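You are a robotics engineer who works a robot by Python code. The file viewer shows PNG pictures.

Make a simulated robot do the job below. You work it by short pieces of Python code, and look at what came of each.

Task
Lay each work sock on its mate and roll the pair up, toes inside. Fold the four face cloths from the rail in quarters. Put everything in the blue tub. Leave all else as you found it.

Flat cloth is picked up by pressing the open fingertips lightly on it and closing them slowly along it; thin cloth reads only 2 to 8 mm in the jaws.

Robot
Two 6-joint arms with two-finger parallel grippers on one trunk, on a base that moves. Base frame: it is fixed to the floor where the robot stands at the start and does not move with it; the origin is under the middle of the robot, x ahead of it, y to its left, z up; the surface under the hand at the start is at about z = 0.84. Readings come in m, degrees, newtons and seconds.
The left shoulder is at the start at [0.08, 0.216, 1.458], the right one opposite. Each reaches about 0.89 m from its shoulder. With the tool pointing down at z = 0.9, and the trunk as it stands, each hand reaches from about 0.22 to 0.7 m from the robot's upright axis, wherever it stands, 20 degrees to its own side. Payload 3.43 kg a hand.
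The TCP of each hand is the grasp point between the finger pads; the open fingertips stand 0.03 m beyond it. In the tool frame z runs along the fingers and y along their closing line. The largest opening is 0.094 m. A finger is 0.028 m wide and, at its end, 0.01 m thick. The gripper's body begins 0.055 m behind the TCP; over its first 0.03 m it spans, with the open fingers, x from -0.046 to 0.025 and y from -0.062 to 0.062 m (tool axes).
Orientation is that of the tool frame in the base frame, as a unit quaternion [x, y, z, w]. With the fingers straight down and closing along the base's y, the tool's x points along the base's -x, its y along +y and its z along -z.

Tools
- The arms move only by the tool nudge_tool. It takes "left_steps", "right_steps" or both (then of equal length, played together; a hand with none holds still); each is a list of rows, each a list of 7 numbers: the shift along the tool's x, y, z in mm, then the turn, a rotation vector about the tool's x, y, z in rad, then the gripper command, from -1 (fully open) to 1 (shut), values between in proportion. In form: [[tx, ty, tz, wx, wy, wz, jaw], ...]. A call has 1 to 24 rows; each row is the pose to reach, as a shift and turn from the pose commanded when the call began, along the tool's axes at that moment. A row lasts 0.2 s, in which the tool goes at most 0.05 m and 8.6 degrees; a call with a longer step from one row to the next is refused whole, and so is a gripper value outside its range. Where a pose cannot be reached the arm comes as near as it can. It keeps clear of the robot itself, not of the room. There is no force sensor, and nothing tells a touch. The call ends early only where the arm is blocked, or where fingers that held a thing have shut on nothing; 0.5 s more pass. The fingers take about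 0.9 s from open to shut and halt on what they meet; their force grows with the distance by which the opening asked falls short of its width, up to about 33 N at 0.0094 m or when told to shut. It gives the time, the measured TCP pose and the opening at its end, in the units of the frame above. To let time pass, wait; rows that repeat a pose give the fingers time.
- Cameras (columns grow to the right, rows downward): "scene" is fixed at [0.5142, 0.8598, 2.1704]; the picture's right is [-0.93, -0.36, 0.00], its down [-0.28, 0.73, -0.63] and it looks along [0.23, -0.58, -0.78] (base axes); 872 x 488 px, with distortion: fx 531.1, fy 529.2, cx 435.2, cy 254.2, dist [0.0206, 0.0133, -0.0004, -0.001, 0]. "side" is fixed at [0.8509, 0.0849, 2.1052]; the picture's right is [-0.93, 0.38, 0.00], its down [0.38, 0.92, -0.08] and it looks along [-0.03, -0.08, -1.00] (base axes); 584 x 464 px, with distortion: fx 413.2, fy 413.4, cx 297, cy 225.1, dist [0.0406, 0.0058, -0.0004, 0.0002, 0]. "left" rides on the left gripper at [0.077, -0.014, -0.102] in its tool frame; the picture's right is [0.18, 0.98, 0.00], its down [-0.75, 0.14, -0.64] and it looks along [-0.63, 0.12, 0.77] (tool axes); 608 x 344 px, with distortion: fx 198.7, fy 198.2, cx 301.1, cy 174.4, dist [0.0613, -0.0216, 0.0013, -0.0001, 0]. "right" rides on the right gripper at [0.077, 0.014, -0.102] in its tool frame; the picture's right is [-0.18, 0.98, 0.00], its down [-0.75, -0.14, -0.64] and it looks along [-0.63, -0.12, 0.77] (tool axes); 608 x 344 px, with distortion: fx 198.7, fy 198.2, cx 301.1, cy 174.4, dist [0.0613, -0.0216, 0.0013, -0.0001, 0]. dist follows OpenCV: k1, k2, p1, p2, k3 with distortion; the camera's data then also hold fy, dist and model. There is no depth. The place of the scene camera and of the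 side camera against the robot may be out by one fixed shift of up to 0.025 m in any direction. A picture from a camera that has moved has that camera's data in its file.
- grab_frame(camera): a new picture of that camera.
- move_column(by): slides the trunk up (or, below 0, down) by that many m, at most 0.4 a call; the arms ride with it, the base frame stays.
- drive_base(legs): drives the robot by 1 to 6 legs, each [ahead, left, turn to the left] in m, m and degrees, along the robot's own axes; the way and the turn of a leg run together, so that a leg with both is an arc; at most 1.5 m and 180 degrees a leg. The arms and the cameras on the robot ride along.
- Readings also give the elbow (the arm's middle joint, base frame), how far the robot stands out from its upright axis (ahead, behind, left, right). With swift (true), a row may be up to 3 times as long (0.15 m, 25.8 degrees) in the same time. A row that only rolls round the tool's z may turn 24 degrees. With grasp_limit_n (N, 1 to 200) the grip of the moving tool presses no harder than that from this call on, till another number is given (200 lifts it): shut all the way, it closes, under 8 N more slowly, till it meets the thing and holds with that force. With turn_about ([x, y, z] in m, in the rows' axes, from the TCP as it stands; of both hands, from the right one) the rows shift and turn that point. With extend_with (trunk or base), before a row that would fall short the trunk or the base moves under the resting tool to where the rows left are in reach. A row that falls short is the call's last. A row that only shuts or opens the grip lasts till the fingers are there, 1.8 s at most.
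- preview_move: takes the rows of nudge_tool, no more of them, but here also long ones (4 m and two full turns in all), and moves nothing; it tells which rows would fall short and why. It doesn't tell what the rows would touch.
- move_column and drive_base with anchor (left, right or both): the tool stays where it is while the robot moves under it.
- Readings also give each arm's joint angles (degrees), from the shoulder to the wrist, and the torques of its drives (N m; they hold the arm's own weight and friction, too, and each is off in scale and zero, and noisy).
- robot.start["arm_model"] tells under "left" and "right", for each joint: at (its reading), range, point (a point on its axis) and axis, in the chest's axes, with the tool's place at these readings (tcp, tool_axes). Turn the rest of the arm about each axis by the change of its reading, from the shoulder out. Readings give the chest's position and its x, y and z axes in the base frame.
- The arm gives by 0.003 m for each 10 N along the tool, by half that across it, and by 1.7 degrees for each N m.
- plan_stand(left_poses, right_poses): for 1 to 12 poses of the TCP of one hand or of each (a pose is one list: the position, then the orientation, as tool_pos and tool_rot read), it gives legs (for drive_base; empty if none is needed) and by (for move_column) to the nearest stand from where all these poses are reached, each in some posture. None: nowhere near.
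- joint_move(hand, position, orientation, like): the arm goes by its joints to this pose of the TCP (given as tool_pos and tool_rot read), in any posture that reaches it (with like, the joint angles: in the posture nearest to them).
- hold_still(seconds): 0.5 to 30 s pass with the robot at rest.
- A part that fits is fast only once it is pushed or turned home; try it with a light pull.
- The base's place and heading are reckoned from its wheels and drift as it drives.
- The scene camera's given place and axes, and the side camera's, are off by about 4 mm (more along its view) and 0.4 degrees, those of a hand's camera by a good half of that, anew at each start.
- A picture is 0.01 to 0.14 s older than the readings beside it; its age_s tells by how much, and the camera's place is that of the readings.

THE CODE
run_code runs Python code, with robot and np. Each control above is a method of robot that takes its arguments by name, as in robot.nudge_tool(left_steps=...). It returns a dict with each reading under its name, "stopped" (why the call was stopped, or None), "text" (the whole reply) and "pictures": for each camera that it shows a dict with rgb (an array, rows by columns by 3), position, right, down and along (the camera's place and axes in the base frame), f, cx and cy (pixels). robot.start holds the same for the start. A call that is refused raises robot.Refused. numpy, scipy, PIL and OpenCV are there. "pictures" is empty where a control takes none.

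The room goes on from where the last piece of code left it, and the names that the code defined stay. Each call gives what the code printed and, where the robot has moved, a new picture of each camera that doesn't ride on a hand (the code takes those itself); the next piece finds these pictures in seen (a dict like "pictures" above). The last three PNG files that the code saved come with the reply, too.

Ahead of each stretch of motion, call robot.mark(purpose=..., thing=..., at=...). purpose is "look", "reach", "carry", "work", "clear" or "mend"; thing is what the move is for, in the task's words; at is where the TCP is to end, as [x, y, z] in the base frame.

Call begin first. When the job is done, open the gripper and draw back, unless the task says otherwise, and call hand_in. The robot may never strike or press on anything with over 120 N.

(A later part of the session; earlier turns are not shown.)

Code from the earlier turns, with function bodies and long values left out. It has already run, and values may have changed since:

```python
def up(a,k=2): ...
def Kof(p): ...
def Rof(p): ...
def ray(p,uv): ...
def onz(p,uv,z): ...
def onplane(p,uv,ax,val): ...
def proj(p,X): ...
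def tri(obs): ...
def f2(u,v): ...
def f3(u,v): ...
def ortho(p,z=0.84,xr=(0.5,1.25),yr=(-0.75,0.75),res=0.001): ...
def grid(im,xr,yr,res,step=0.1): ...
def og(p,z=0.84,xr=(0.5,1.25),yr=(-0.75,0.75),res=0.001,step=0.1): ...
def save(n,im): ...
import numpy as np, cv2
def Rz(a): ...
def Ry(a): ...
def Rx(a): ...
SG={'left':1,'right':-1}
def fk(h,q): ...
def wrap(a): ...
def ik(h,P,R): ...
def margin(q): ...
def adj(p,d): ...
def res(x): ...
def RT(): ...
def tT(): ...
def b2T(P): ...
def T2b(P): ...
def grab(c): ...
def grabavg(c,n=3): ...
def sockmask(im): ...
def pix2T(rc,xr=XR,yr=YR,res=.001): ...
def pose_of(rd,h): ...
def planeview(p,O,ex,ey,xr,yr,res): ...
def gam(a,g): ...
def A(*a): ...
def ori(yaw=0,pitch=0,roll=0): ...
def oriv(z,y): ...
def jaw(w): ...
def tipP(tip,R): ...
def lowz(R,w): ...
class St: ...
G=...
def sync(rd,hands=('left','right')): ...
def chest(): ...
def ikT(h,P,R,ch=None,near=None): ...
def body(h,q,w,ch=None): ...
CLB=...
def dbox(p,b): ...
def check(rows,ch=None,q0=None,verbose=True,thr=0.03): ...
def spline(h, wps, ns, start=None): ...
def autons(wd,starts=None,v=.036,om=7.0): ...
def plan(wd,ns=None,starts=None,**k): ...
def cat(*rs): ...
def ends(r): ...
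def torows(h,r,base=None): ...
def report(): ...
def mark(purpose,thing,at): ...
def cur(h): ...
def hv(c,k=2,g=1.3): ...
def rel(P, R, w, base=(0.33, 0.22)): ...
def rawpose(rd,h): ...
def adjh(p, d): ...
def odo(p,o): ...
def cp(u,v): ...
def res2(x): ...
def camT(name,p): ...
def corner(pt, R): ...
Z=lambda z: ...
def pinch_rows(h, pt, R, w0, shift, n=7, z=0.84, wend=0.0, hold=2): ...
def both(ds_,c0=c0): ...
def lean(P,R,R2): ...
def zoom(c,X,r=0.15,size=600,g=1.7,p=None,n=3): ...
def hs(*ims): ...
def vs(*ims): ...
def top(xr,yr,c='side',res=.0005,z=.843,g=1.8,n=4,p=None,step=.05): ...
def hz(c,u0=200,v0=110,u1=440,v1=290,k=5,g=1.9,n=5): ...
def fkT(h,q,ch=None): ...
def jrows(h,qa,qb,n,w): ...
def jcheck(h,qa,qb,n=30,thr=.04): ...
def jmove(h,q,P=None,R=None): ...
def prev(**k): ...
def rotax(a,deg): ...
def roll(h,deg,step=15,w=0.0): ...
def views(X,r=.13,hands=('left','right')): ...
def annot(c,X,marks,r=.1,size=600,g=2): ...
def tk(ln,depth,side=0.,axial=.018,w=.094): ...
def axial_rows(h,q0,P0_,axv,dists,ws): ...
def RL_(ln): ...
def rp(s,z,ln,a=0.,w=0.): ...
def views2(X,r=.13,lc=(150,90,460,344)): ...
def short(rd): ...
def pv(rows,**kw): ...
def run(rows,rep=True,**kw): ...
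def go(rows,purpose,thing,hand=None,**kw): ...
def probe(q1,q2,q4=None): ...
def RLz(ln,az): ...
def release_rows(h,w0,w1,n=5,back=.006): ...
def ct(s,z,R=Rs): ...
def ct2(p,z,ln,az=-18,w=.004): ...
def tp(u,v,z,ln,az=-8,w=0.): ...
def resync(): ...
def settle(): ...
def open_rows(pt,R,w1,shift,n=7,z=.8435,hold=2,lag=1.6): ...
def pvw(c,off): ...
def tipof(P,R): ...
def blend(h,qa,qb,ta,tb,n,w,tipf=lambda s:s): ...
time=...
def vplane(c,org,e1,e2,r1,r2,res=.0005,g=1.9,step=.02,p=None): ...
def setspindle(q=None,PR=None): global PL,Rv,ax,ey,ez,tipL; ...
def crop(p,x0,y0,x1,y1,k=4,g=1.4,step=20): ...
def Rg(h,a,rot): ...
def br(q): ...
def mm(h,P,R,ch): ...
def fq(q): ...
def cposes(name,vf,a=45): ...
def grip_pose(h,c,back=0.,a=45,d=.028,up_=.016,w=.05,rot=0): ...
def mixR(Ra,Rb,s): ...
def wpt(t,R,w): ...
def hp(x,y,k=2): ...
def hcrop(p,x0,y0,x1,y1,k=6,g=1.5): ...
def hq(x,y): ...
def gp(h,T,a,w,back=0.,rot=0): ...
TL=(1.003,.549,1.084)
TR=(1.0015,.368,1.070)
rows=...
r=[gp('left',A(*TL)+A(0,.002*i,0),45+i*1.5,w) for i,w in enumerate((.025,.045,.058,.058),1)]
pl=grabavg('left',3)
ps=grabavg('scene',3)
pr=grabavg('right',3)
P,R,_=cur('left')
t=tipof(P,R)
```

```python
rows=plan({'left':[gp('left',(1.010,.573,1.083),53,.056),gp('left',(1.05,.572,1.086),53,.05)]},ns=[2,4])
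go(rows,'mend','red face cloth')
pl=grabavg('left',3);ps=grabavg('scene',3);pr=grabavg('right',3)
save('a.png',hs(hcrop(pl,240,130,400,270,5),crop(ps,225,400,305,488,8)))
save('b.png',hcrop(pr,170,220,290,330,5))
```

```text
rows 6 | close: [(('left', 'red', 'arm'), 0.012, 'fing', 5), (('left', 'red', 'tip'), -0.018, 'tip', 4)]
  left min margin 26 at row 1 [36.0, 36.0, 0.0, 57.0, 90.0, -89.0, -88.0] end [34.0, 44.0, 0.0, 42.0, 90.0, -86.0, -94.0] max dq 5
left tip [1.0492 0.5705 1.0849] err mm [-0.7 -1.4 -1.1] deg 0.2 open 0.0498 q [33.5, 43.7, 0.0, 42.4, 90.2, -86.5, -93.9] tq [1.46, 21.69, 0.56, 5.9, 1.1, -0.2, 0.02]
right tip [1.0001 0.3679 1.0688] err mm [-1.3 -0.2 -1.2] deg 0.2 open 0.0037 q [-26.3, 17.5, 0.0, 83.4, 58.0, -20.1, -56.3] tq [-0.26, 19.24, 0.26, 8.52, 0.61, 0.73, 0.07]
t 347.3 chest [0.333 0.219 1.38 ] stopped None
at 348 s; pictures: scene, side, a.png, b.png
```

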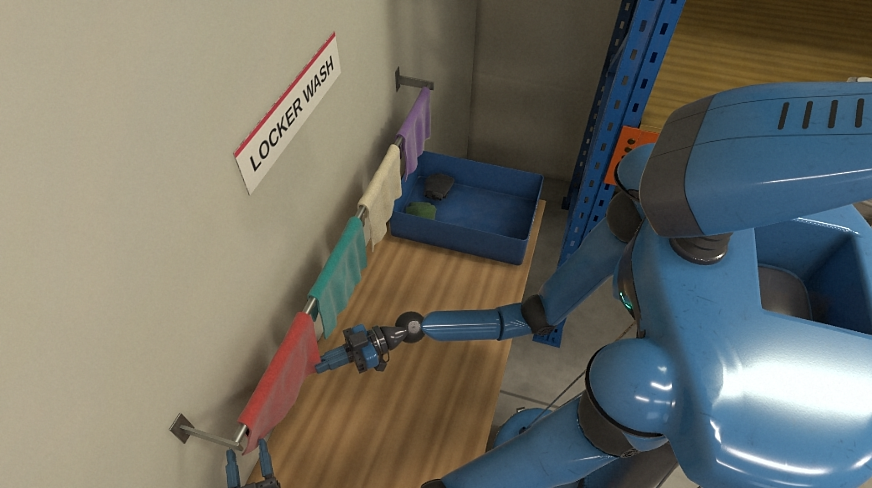

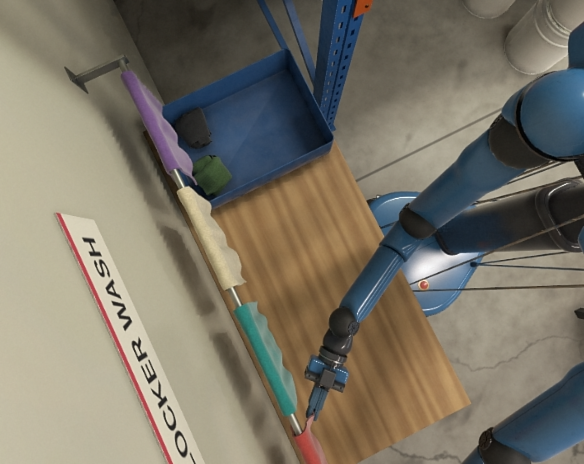

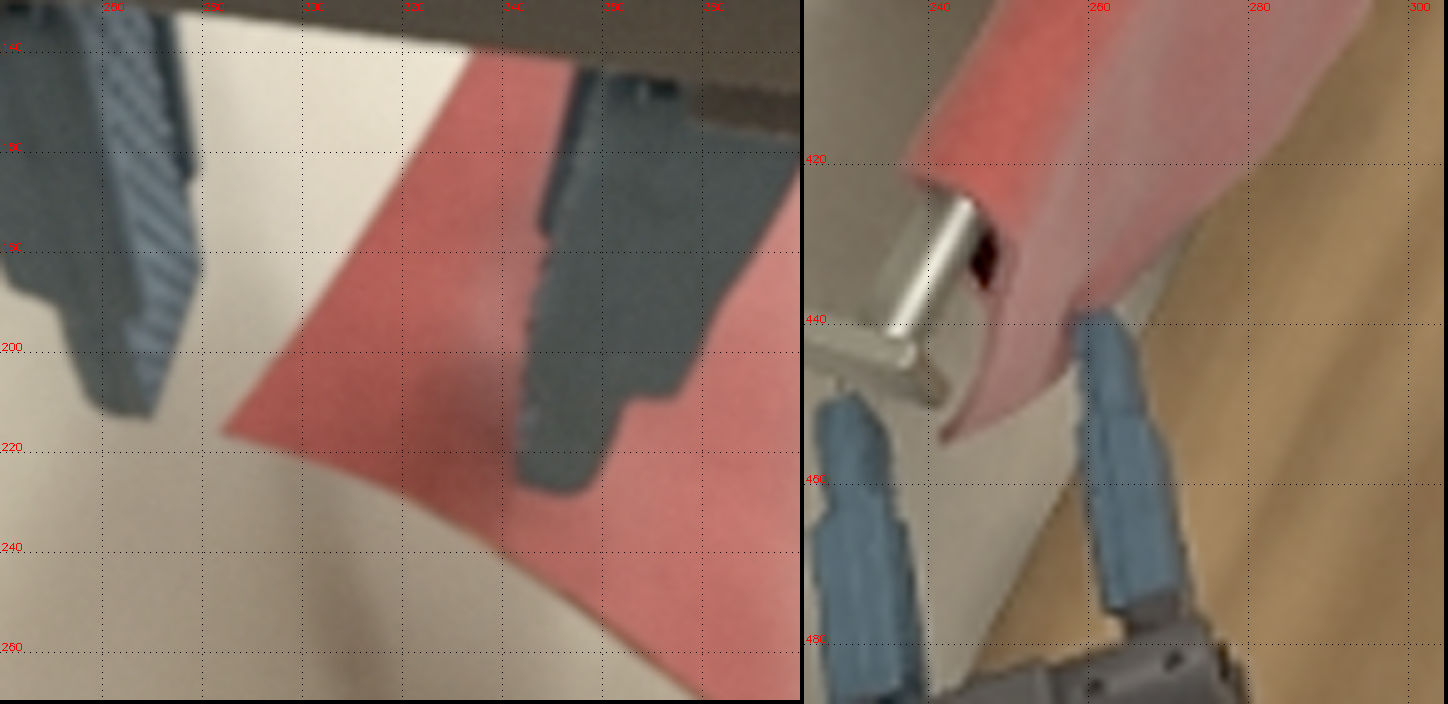

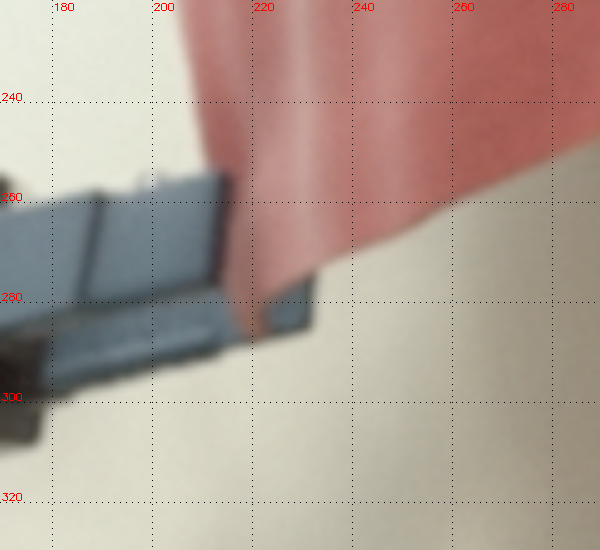

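```python
print(tri([(pl,hq(284,216)),(pr,hq(220.5,288)),(ps,(241.5,455))]))
rows=plan({'left':[gp('left',(1.044,.556,1.085),53,.05),gp('left',(1.00,.557,1.084),53,.05),gp('left',(.955,.557,1.086),53,.046)]},ns=[2,4,4])
go(rows,'mend','red face cloth')
pl=grabavg('left',3);ps=grabavg('scene',3);pr=grabavg('right',3)
save('a.png',hs(hcrop(pl,240,130,400,270,5),crop(ps,245,400,325,488,8)))
```

```text
(array([1.055 , 0.5854, 1.0676]), [0.0002, 0.0006, 0.0005])
rows 10 | close: [(('left', 'red', 'arm'), 0.002, 'fing', 0), (('left', 'red', 'tip'), -0.017, 'tip', 2)]
  left min margin 24 at row 9 [38.0, 25.0, 0.0, 75.0, 90.0, -91.0, -80.0] end [38.0, 25.0, 0.0, 75.0, 90.0, -91.0, -80.0] max dq 4
left tip [0.9549 0.5561 1.0847] err mm [-0.1 -0.9 -1.1] deg 0.4 open 0.0457 q [38.0, 24.8, 0.0, 75.4, 89.9, -90.8, -79.8] tq [1.16, 16.81, 0.71, 6.44, 1.14, -0.11, 0.13]
right tip [1.0004 0.368  1.0686] err mm [-1.  -0.1 -1.4] deg 0.2 open 0.0037 q [-26.3, 17.5, 0.0, 83.4, 58.0, -20.1, -56.3] tq [-0.04, 18.95, 0.54, 9.12, 0.55, 0.82, 0.08]
t 350.4 chest [0.334 0.219 1.38 ] stopped None
at 351 s; pictures: scene, side, a.png
```

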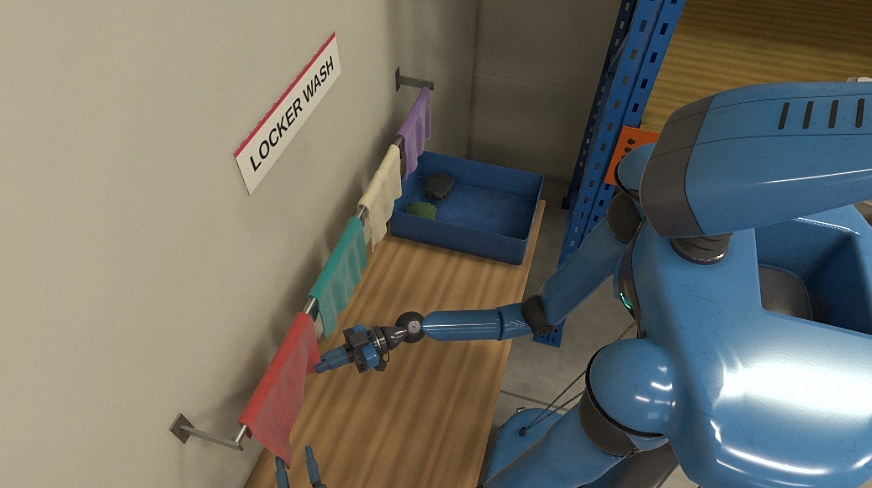

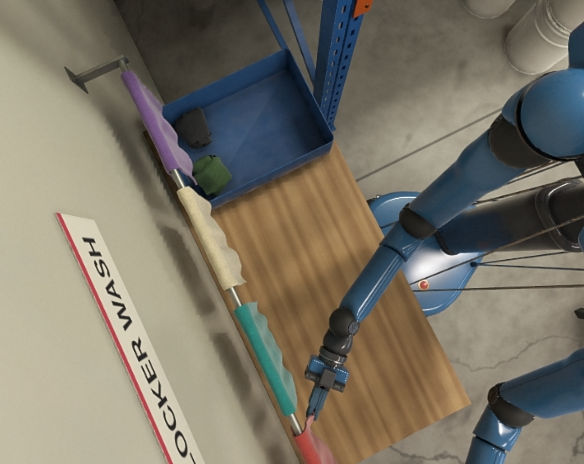

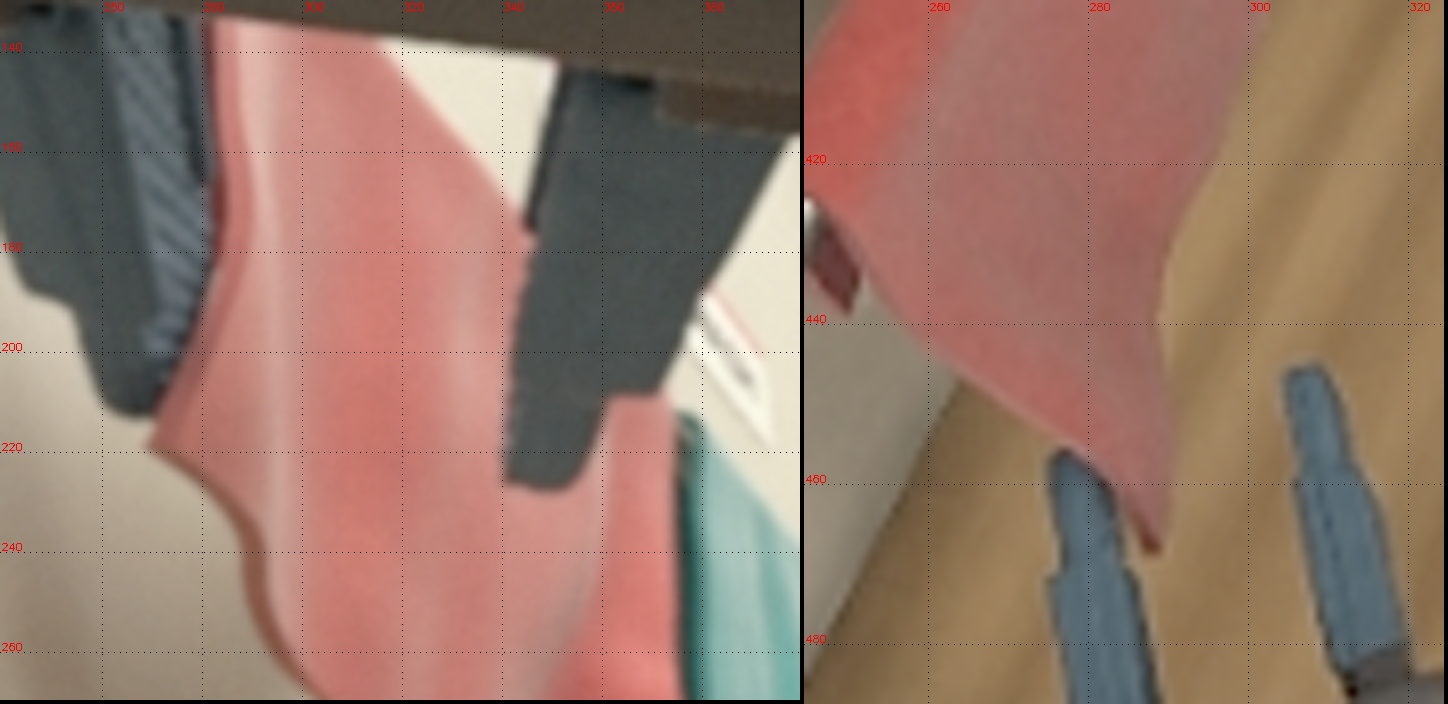

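```python
def close_fixed(h,P,R,w0,sgn,n=5,hold=1,fwd=0.,wend=.004):
    out=[]
    for i in range(1,n+hold+1):
        w=max(w0*(1-i/n),0);f=np.clip((i-.8)/(n-.4),0,1)
        out.append((P+sgn*R[:,1]*(w0-wend)/2*f+fwd*f*R[:,2],R,w))
    return out
P,R,_=cur('left');X=tri([(pl,hq(269,219)),(ps,(288,468.5))]);print(X,(X[0]-tipof(P,R))@R)
r=close_fixed('left',P,R,.046,+1,fwd=.004)
mark('reach','red face cloth',r[-1][0]);run({'left':r})
save('a.png',hs(hz('left',220,100,420,290,3,1.6,3),hz('right',190,100,390,290,3,1.6,3)))
save('b.png',zoom('scene',A(1.0,.46,1.1),.18,700,1.5,n=2))
```

```text
(array([0.958 , 0.5815, 1.0593]), [0.0012, 0.0012]) [ 0.0267  0.0172 -0.0177]
left tip [0.974  0.5661 1.0845] err mm [-0.1 -0.3 -1.4] deg 0.2 open 0.0033 q [37.5, 28.8, 0.0, 68.8, 89.9, -90.5, -82.4] tq [0.86, 17.07, -0.04, 6.54, 1.03, 0.01, 0.2]
right tip [1.0002 0.368  1.0687] err mm [-1.2 -0.1 -1.3] deg 0.2 open 0.0037 q [-26.3, 17.5, 0.0, 83.4, 58.0, -20.1, -56.3] tq [-0.61, 18.78, 0.93, 8.97, 0.51, 0.74, 0.07]
t 352.8 chest [0.334 0.219 1.38 ] stopped None
at 353 s; pictures: scene, side, a.png, b.png
```

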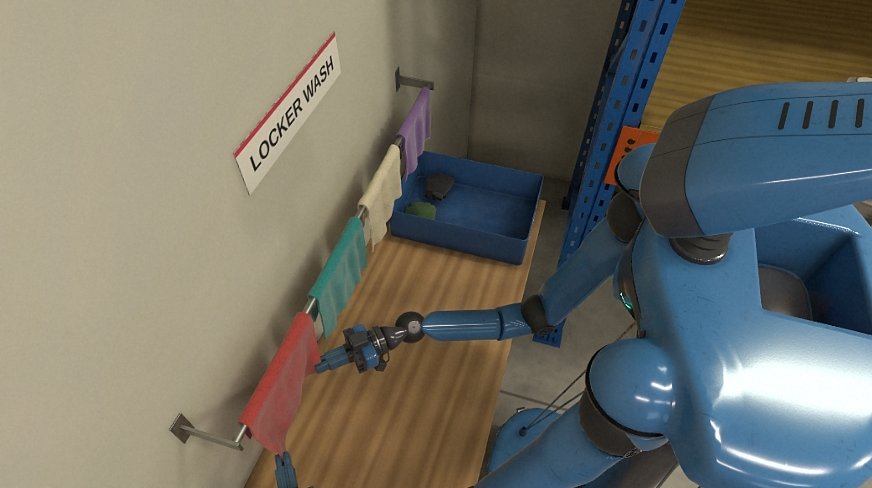

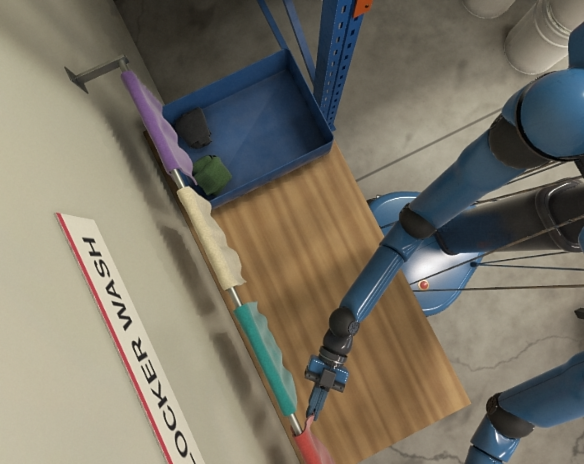

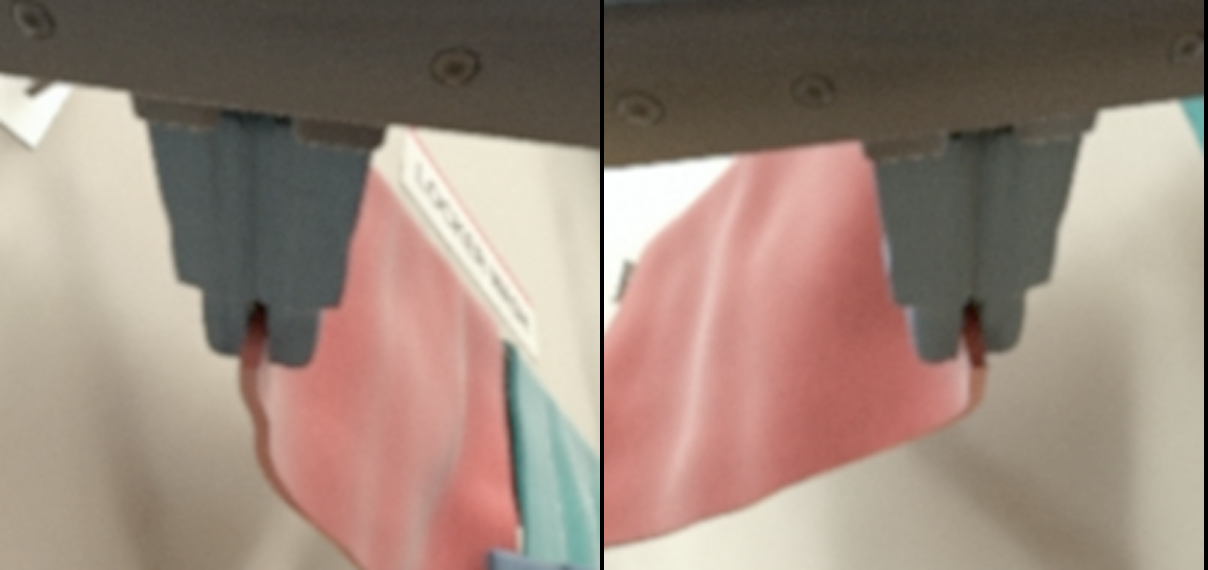

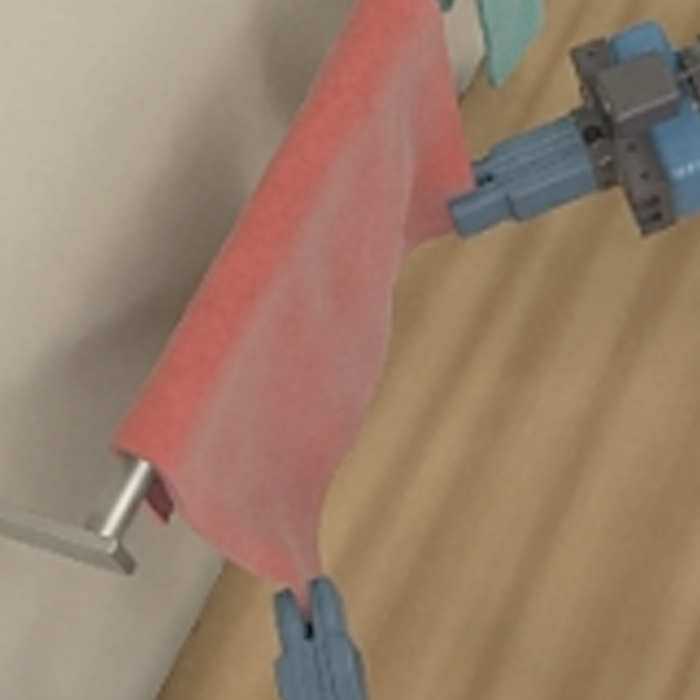

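```python
def both(u,vc,z,rot,hs_=.102,a=45,w=0.,dl=(0,0,0),dr=(0,0,0)):
    return {'left':gp('left',A(u,vc+hs_,z)+A(*dl),a,w,0,rot),'right':gp('right',A(u,vc-hs_,z)+A(*dr),a,w,0,rot)}
def wd(L): return {h:[x[h] for x in L] for h in SG}
CLB.pop('red',None)
VF=.20
L=[both(.93,.467,1.105,8,.101,47,dl=(-.005,0,.008)),both(.85,.46,1.14,20,dl=(0,0,.006)),both(.785,.42,1.145,32,dl=(0,0,.004)),both(.768,.31,1.13,40),both(.765,VF,1.11,45)]
rows=plan(wd(L),ns=[4,4,4,5,6])
ok=go(rows,'carry','red face cloth',hand='right')
time.sleep(1.5)
views2((.78,VF,1.0),r=.2,lc=(130,60,480,344))
```

```text
rows 23 | close: []
  left min margin 2 at row 22 [8.0, -6.0, 0.0, 145.0, 51.0, -96.0, -1.0] end [8.0, -6.0, 0.0, 145.0, 51.0, -96.0, -1.0] max dq 6
  right min margin 1 at row 17 [-5.0, -6.0, 0.0, 146.0, 41.0, -89.0, 3.0] end [17.0, -5.0, 0.0, 143.0, 57.0, -101.0, -5.0] max dq 9
left tip [0.7638 0.302  1.1084] err mm [-1.1 -0.1 -1.5] deg 0.3 open 0.0032 q [8.4, -6.7, 0.0, 144.6, 50.8, -96.3, -1.8] tq [1.35, 6.06, 0.76, 5.07, 0.66, 0.55, 0.11]
right tip [0.7638 0.0977 1.1082] err mm [-1.3 -0.3 -1.8] deg 0.4 open 0.0037 q [16.9, -5.4, 0.0, 143.1, 56.8, -100.7, -5.7] tq [-0.67, 6.74, 0.89, 7.01, 0.82, 1.05, 0.15]
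t 358.0 chest [0.333 0.219 1.38 ] stopped None
at 361 s; pictures: scene, side, z.png
```

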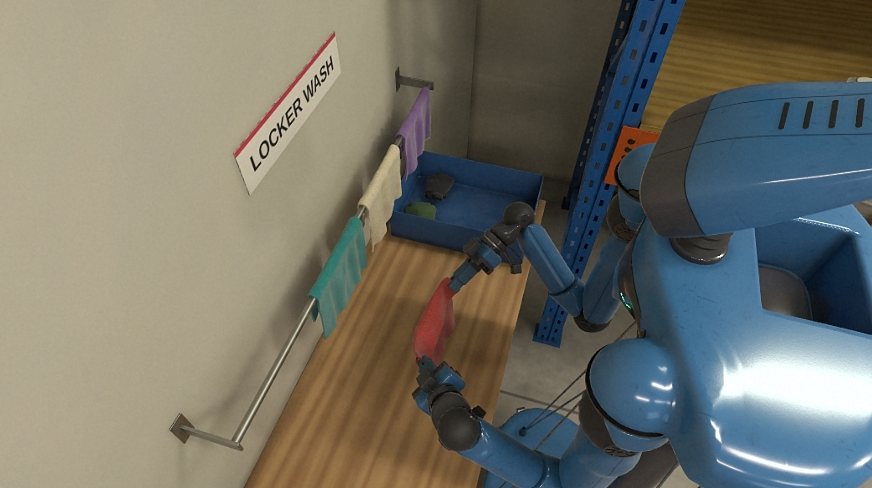

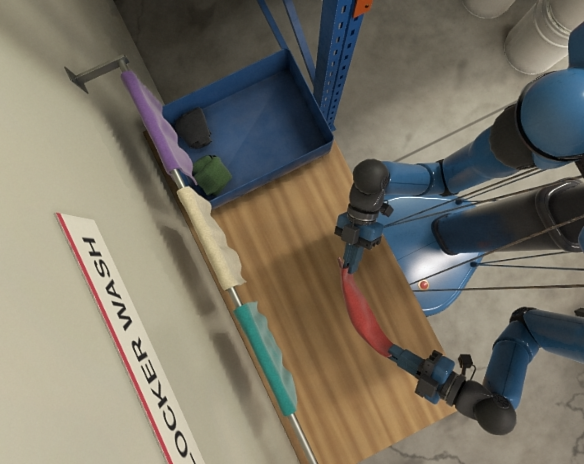

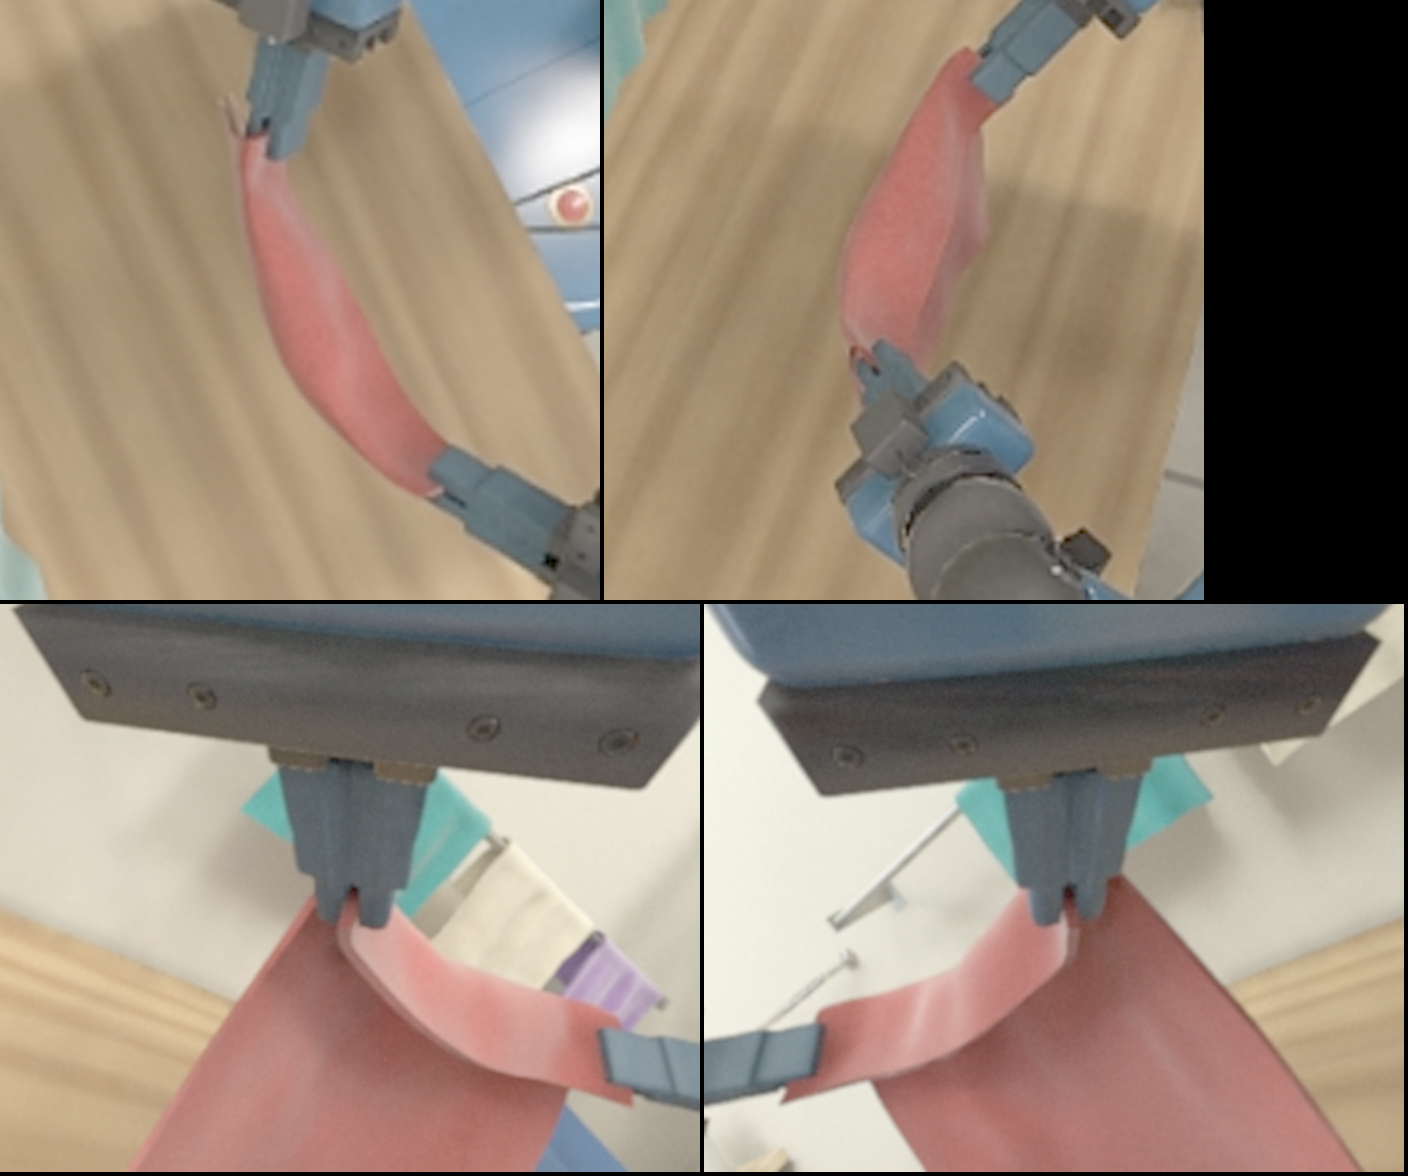

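```python
pl=grabavg('left',3);ps=grabavg('scene',3);pr=grabavg('right',3);pd=grabavg('side',3)
save('a.png',hs(hcrop(pl,150,180,500,344,2),hcrop(pr,100,180,450,344,2)))
save('b.png',hs(crop(ps,400,260,480,390,6),crop(pd,325,250,415,380,6)))
save('c.png',hs(hcrop(pl,400,240,480,330,7),hcrop(pr,140,240,220,330,7)))
```

```text
at 361 s; pictures: a.png, b.png, c.png
```

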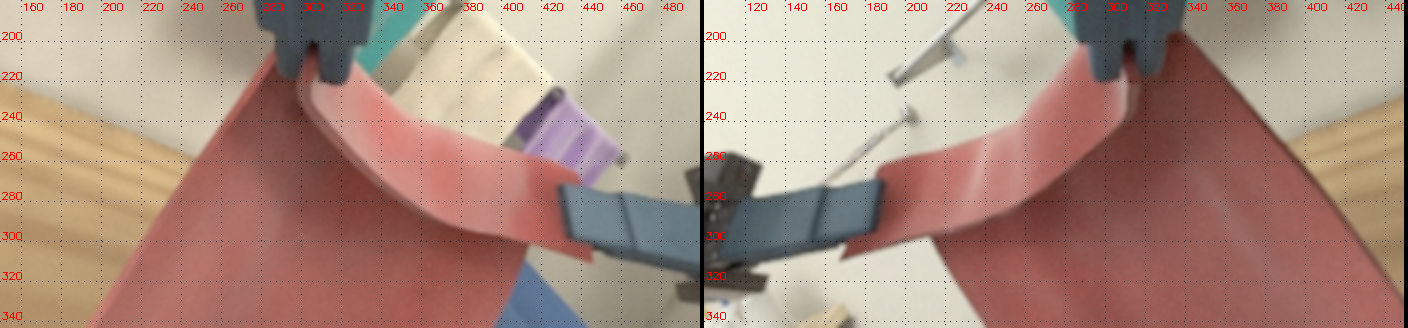

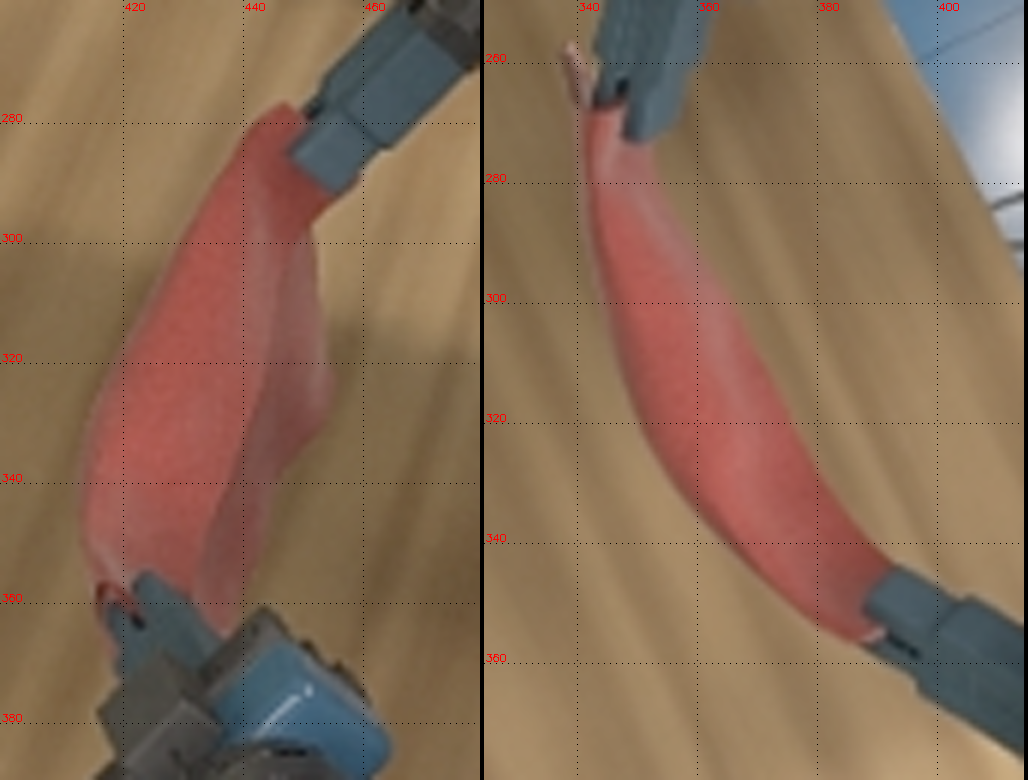

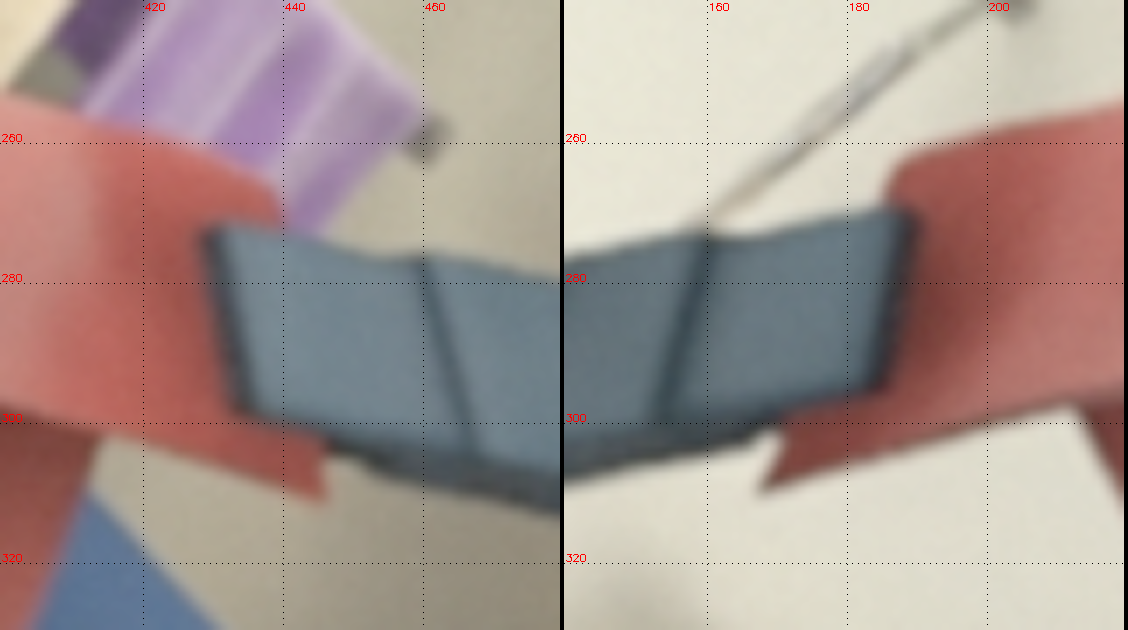

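```python
def ray(p,uv):
    X=onplane(p,uv,2,p['position'][2]-1.0);d=X-p['position']
    d/=np.linalg.norm(d)
    return d if d@p['along']>0 else -d
def meas(h):
    P,R=pose_of(G.rd,h);return tipof(P,R),R
def inpad(p,uv,h):
    t,R=meas(h);d=ray(p,uv);s=((t-p['position'])@R[:,1])/(d@R[:,1]);return ((p['position']+s*d-t)@R).round(4)
print('R corner',inpad(pl,hq(446,311),'right'),'edge top',inpad(pl,hq(439,268),'right'))
print('L corner',inpad(pr,hq(167,310),'left'),'edge top',inpad(pr,hq(185,266),'left'))
print('check fingertips',inpad(pl,hq(429,272),'right'),inpad(pl,hq(433,298),'right'),inpad(pr,hq(190,270),'left'),inpad(pr,hq(186,296),'left'))
print(tri([(ps,(455,323)),(pd,(338,256))]),tri([(ps,(455,323)),(pd,(340,258))]))
for u in (.78,.79,.8): print(onplane(ps,(455,323),0,u).round(3),onplane(ps,(443,342),0,u).round(3),onplane(ps,(438,364),0,u).round(3))
```

```text
Traceback (most recent call last):
  File "code118", line 2, in ray
    X=onplane(p,uv,2,p['position'][2]-1.0);d=X-p['position']
  File "code2", line 16, in onplane
    d=ray(p,uv); o=np.array(p['position'],float)
  File "code118", line 2, in ray
    X=onplane(p,uv,2,p['position'][2]-1.0);d=X-p['position']
  File "code2", line 16, in onplane
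    d=ray(p,uv); o=np.array(p['position'],float)
RecursionError: maximum recursion depth exceeded
at 361 s; pictures: none, as the robot has not moved
```

```python
def ray(p,uv):
    K=np.array([[p['f'],0,p['cx']],[0,p.get('fy',p['f']),p['cy']],[0,0,1.]])
    x,y=cv2.undistortPointsIter(np.array([[uv]],float),K,np.array(p['dist'],float),None,None,(3,50,1e-9))[0,0]
    d=x*np.array(p['right'])+y*np.array(p['down'])+np.array(p['along']);return d/np.linalg.norm(d)
for p,uv in ((ps,(455,323)),(pd,(100,60)),(pl,(161,32)),(pr,(440,33))): print(uv,proj(p,p['position']+.5*ray(p,uv))[0])
print('R corner',inpad(pl,hq(446,311),'right'),'edge top',inpad(pl,hq(439,268),'right'))
print('L corner',inpad(pr,hq(167,310),'left'),'edge top',inpad(pr,hq(185,266),'left'))
print('check fingertips',inpad(pl,hq(429,272),'right'),inpad(pl,hq(433,298),'right'),inpad(pr,hq(190,270),'left'),inpad(pr,hq(186,296),'left'))
print(tri([(ps,(455,323)),(pd,(338,256))]),tri([(ps,(455,323)),(pd,(340,258))]))
for u in (.78,.79,.8): print(onplane(ps,(455,323),0,u).round(3),onplane(ps,(443,342),0,u).round(3),onplane(ps,(438,364),0,u).round(3))
```

```text
(455, 323) [455. 323.]
(100, 60) [100.  60.]
(161, 32) [161.  32.]
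(440, 33) [440.  33.]
R corner [ 0.023   0.     -0.0151] edge top [-0.0216  0.     -0.0181]
L corner [ 0.0231  0.     -0.0178] edge top [-0.0207 -0.     -0.0083]
check fingertips [-0.0144 -0.     -0.0052] [ 0.0131  0.     -0.0039] [-0.0147 -0.     -0.0013] [ 0.0132  0.     -0.0002]
(array([0.7204, 0.4137, 2.1257]), [0.4208, 0.4208]) (array([0.7204, 0.4137, 2.1258]), [0.4208, 0.4208])
Traceback (most recent call last):
  File "code119", line 10, in <module>
    for u in (.78,.79,.8): print(onplane(ps,(455,323),0,u).round(3),onplane(ps,(443,342),0,u).round(3),onplane(ps,(438,364),0,u).round(3))
                                 ~~~~~~~^^^^^^^^^^^^^^^^^^
  File "code2", line 17, in onplane
    return (o+d*((val-o[ax])/d[:,ax])[:,None]).squeeze()
                             ~^^^^^^
IndexError: too many indices for array: array is 1-dimensional, but 2 were indexed
at 361 s; pictures: none, as the robot has not moved
```

```python
def ray(p,uv):
    K=np.array([[p['f'],0,p['cx']],[0,p.get('fy',p['f']),p['cy']],[0,0,1.]])
    xy=cv2.undistortPointsIter(np.array(uv,float).reshape(-1,1,2),K,np.array(p['dist'],float),None,None,(3,50,1e-9))[:,0]
    d=xy[:,:1]*np.array(p['right'])+xy[:,1:]*np.array(p['down'])+np.array(p['along']);return d/np.linalg.norm(d,axis=1,keepdims=True)
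def inpad(p,uv,h):
    t,R=meas(h);d=ray(p,uv)[0];s=((t-p['position'])@R[:,1])/(d@R[:,1]);return ((p['position']+s*d-t)@R).round(4)
print(tri([(ps,(324,364.5)),(pd,(311.7,405.3))]),'should be .9869 .3485 1.0536')
print(tri([(ps,(455,323)),(pd,(338,256))]),tri([(ps,(455,323)),(pd,(340,258))]))
for u in (.78,.79,.8): print(onplane(ps,(455,323),0,u).round(3),onplane(ps,(443,342),0,u).round(3),onplane(ps,(438,364),0,u).round(3))
```

```text
(array([0.9869, 0.3485, 1.0536]), [0.0003, 0.0003]) should be .9869 .3485 1.0536
(array([0.7516, 0.0626, 0.8982]), [0.0002, 0.0002]) (array([0.7501, 0.0698, 0.9101]), [0.0001, 0.0001])
[ 0.78  -0.061  0.69 ] [0.78  0.08  0.807] [0.78  0.129 0.762]
[ 0.79  -0.105  0.616] [0.79  0.043 0.739] [0.79  0.094 0.692]
[ 0.8   -0.149  0.542] [0.8   0.006 0.671] [0.8   0.06  0.621]
at 361 s; pictures: none, as the robot has not moved
```

```python
HS=.105
L=[both(.78,VF,1.052,48,HS),both(.825,VF,1.015,52,HS),both(.87,VF,.975,56,HS),both(.905,VF,.94,60,HS)]
rows=plan(wd(L),ns=[3,3,3,3])
ok=go(rows,'work','red face cloth',hand='right')
save('a.png',hs(top((.68,1.0),(.02,.38),'side',g=1.4),top((.68,1.0),(.02,.38),'scene',g=1.4)))
save('b.png',hs(hv('left',1),hv('right',1)))
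```

```text
rows 12 | close: []
  left min margin 5 at row 0 [9.0, -8.0, 0.0, 142.0, 51.0, -94.0, -4.0] end [5.0, 9.0, 0.0, 97.0, 48.0, -84.0, -13.0] max dq 5
  right min margin 7 at row 0 [17.0, -7.0, 0.0, 140.0, 56.0, -99.0, -8.0] end [10.0, 10.0, 0.0, 96.0, 49.0, -88.0, -16.0] max dq 5
left tip [0.9033 0.3045 0.9387] err mm [-1.8 -0.5 -1.3] deg 0.4 open 0.0032 q [5.3, 9.0, 0.0, 97.6, 47.6, -84.0, -13.3] tq [0.95, 12.6, 0.54, 6.54, 0.69, 0.19, 0.14]
right tip [0.9039 0.0946 0.9388] err mm [-1.1 -0.4 -1.3] deg 0.3 open 0.0037 q [10.2, 10.1, 0.0, 96.1, 49.5, -87.5, -17.0] tq [0.0, 14.64, 0.66, 8.13, 1.13, 0.42, 0.18]
t 363.7 chest [0.333 0.219 1.38 ] stopped None
at 364 s; pictures: scene, side, a.png, b.png
```

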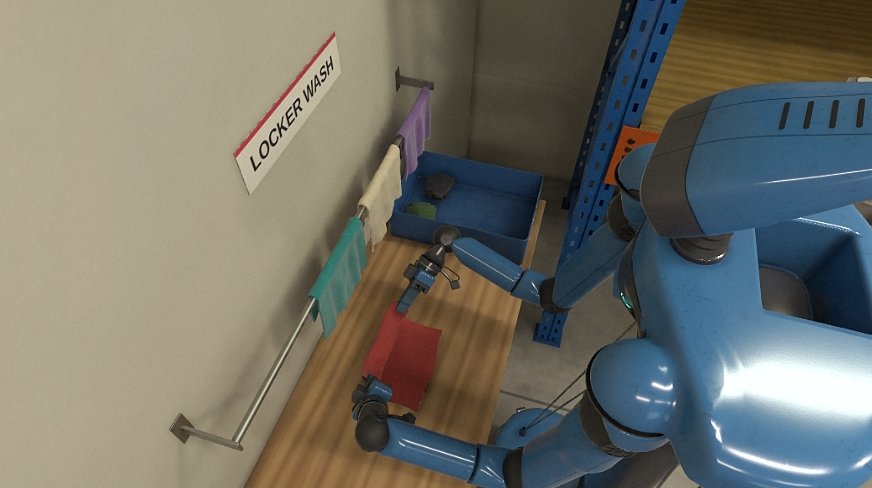

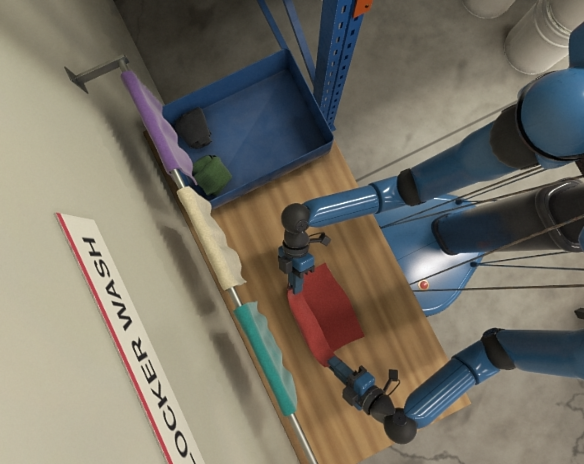

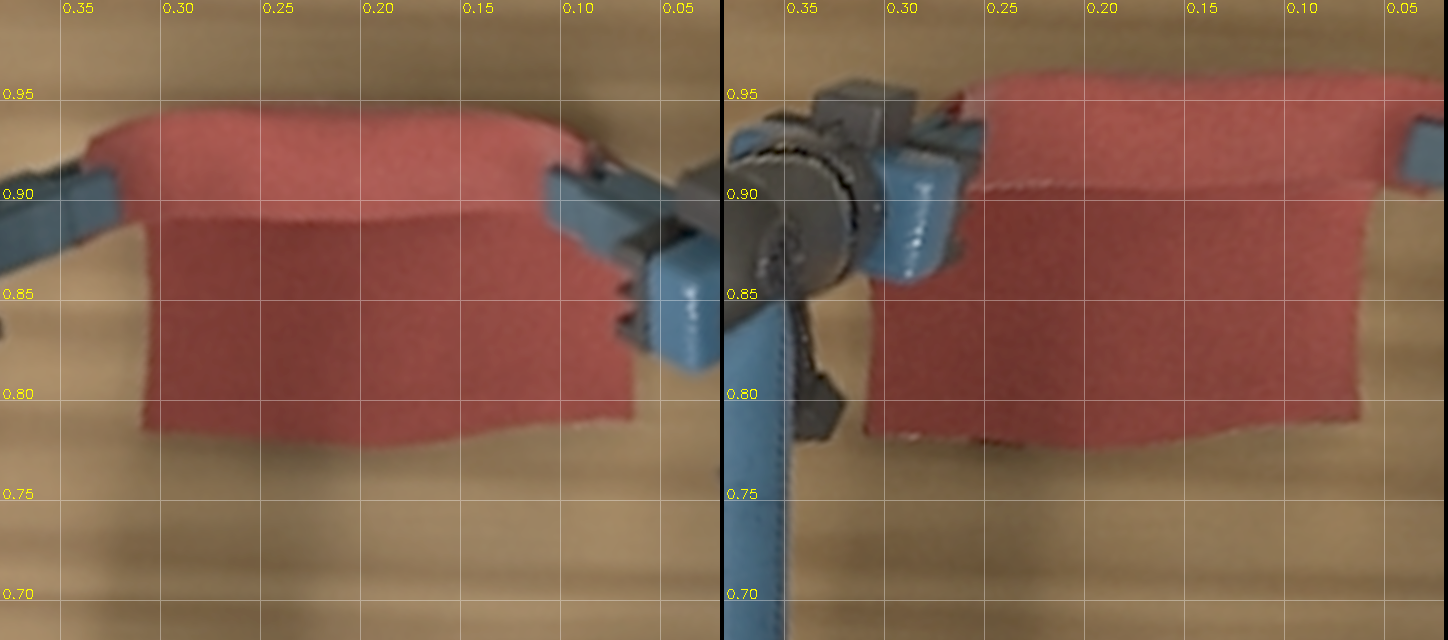

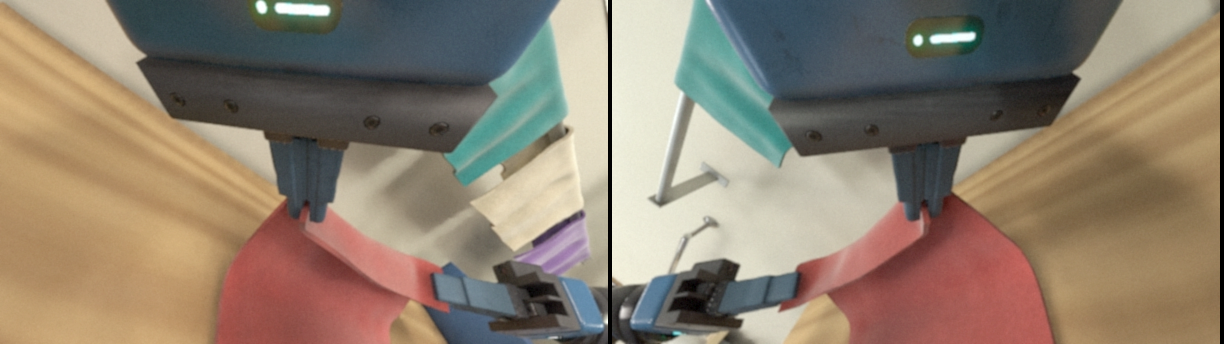

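```python
def two(tl,tr,rot,a=45,w=0.): return {'left':gp('left',tl,a,w,0,rot),'right':gp('right',tr,a,w,0,rot)}
def foldrows(cl,cr,offl,offr,zend=.8555):
    # cl, cr: lower corners; off: (x, depth) of the held corners in the pads
    el=A(cl[0]+offl[0],cl[1]-offl[1],zend);er=A(cr[0]+offr[0],cr[1]+offr[1],zend)
    sl,sr=tipof(*cur('left')[:2]),tipof(*cur('right')[:2]);L=[]
    for fu,fv,z,rot,a in [(.36,.4,.928,68,44),(.72,.8,.898,76,43),(.95,1,.868,83,42),(1,1,zend,85,42)]:
        L.append(two((sl[0]+(el[0]-sl[0])*fu,sl[1]+(el[1]-sl[1])*fv,z),(sr[0]+(er[0]-sr[0])*fu,sr[1]+(er[1]-sr[1])*fv,z),rot,a))
    return plan(wd(L),ns=[3,3,3,2])
rows=foldrows((.784,.309),(.790,.063),(.0225,.019),(.0225,.016))
ok=go(rows,'work','red face cloth',hand='right')
save('a.png',hs(top((.70,.98),(.02,.36),'side',g=1.5),top((.70,.98),(.02,.36),'scene',g=1.5)))
save('b.png',hs(hz('left',200,130,480,344,2,1.6,3),hz('right',130,130,410,344,2,1.6,3)))
```

```text
rows 11 | close: [(('left', 'table', 'tip'), 0.011, 'tip', 10), (('right', 'table', 'tip'), 0.011, 'tip', 10)]
  left min margin 21 at row 8 [2.0, 3.0, 0.0, 97.0, 42.0, -94.0, 1.0] end [2.0, 3.0, 0.0, 95.0, 42.0, -94.0, 1.0] max dq 2
  right min margin 15 at row 8 [12.0, 6.0, 0.0, 94.0, 43.0, -100.0, -7.0] end [12.0, 6.0, 0.0, 92.0, 43.0, -100.0, -7.0] max dq 2
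left tip [0.8055 0.2899 0.8538] err mm [-1.  -0.1 -1.7] deg 0.2 open 0.0032 q [2.2, 3.2, 0.0, 94.8, 42.3, -93.6, 0.4] tq [1.29, 10.0, 0.47, 6.54, 0.57, -0.07, 0.14]
right tip [0.8121 0.0781 0.854 ] err mm [-0.4 -0.8 -1.4] deg 0.2 open 0.0037 q [11.8, 5.7, 0.0, 92.0, 42.6, -99.9, -7.2] tq [-0.52, 13.07, 0.69, 7.66, 0.89, -0.13, 0.18]
t 366.5 chest [0.333 0.219 1.38 ] stopped None
at 366 s; pictures: scene, side, a.png, b.png
```

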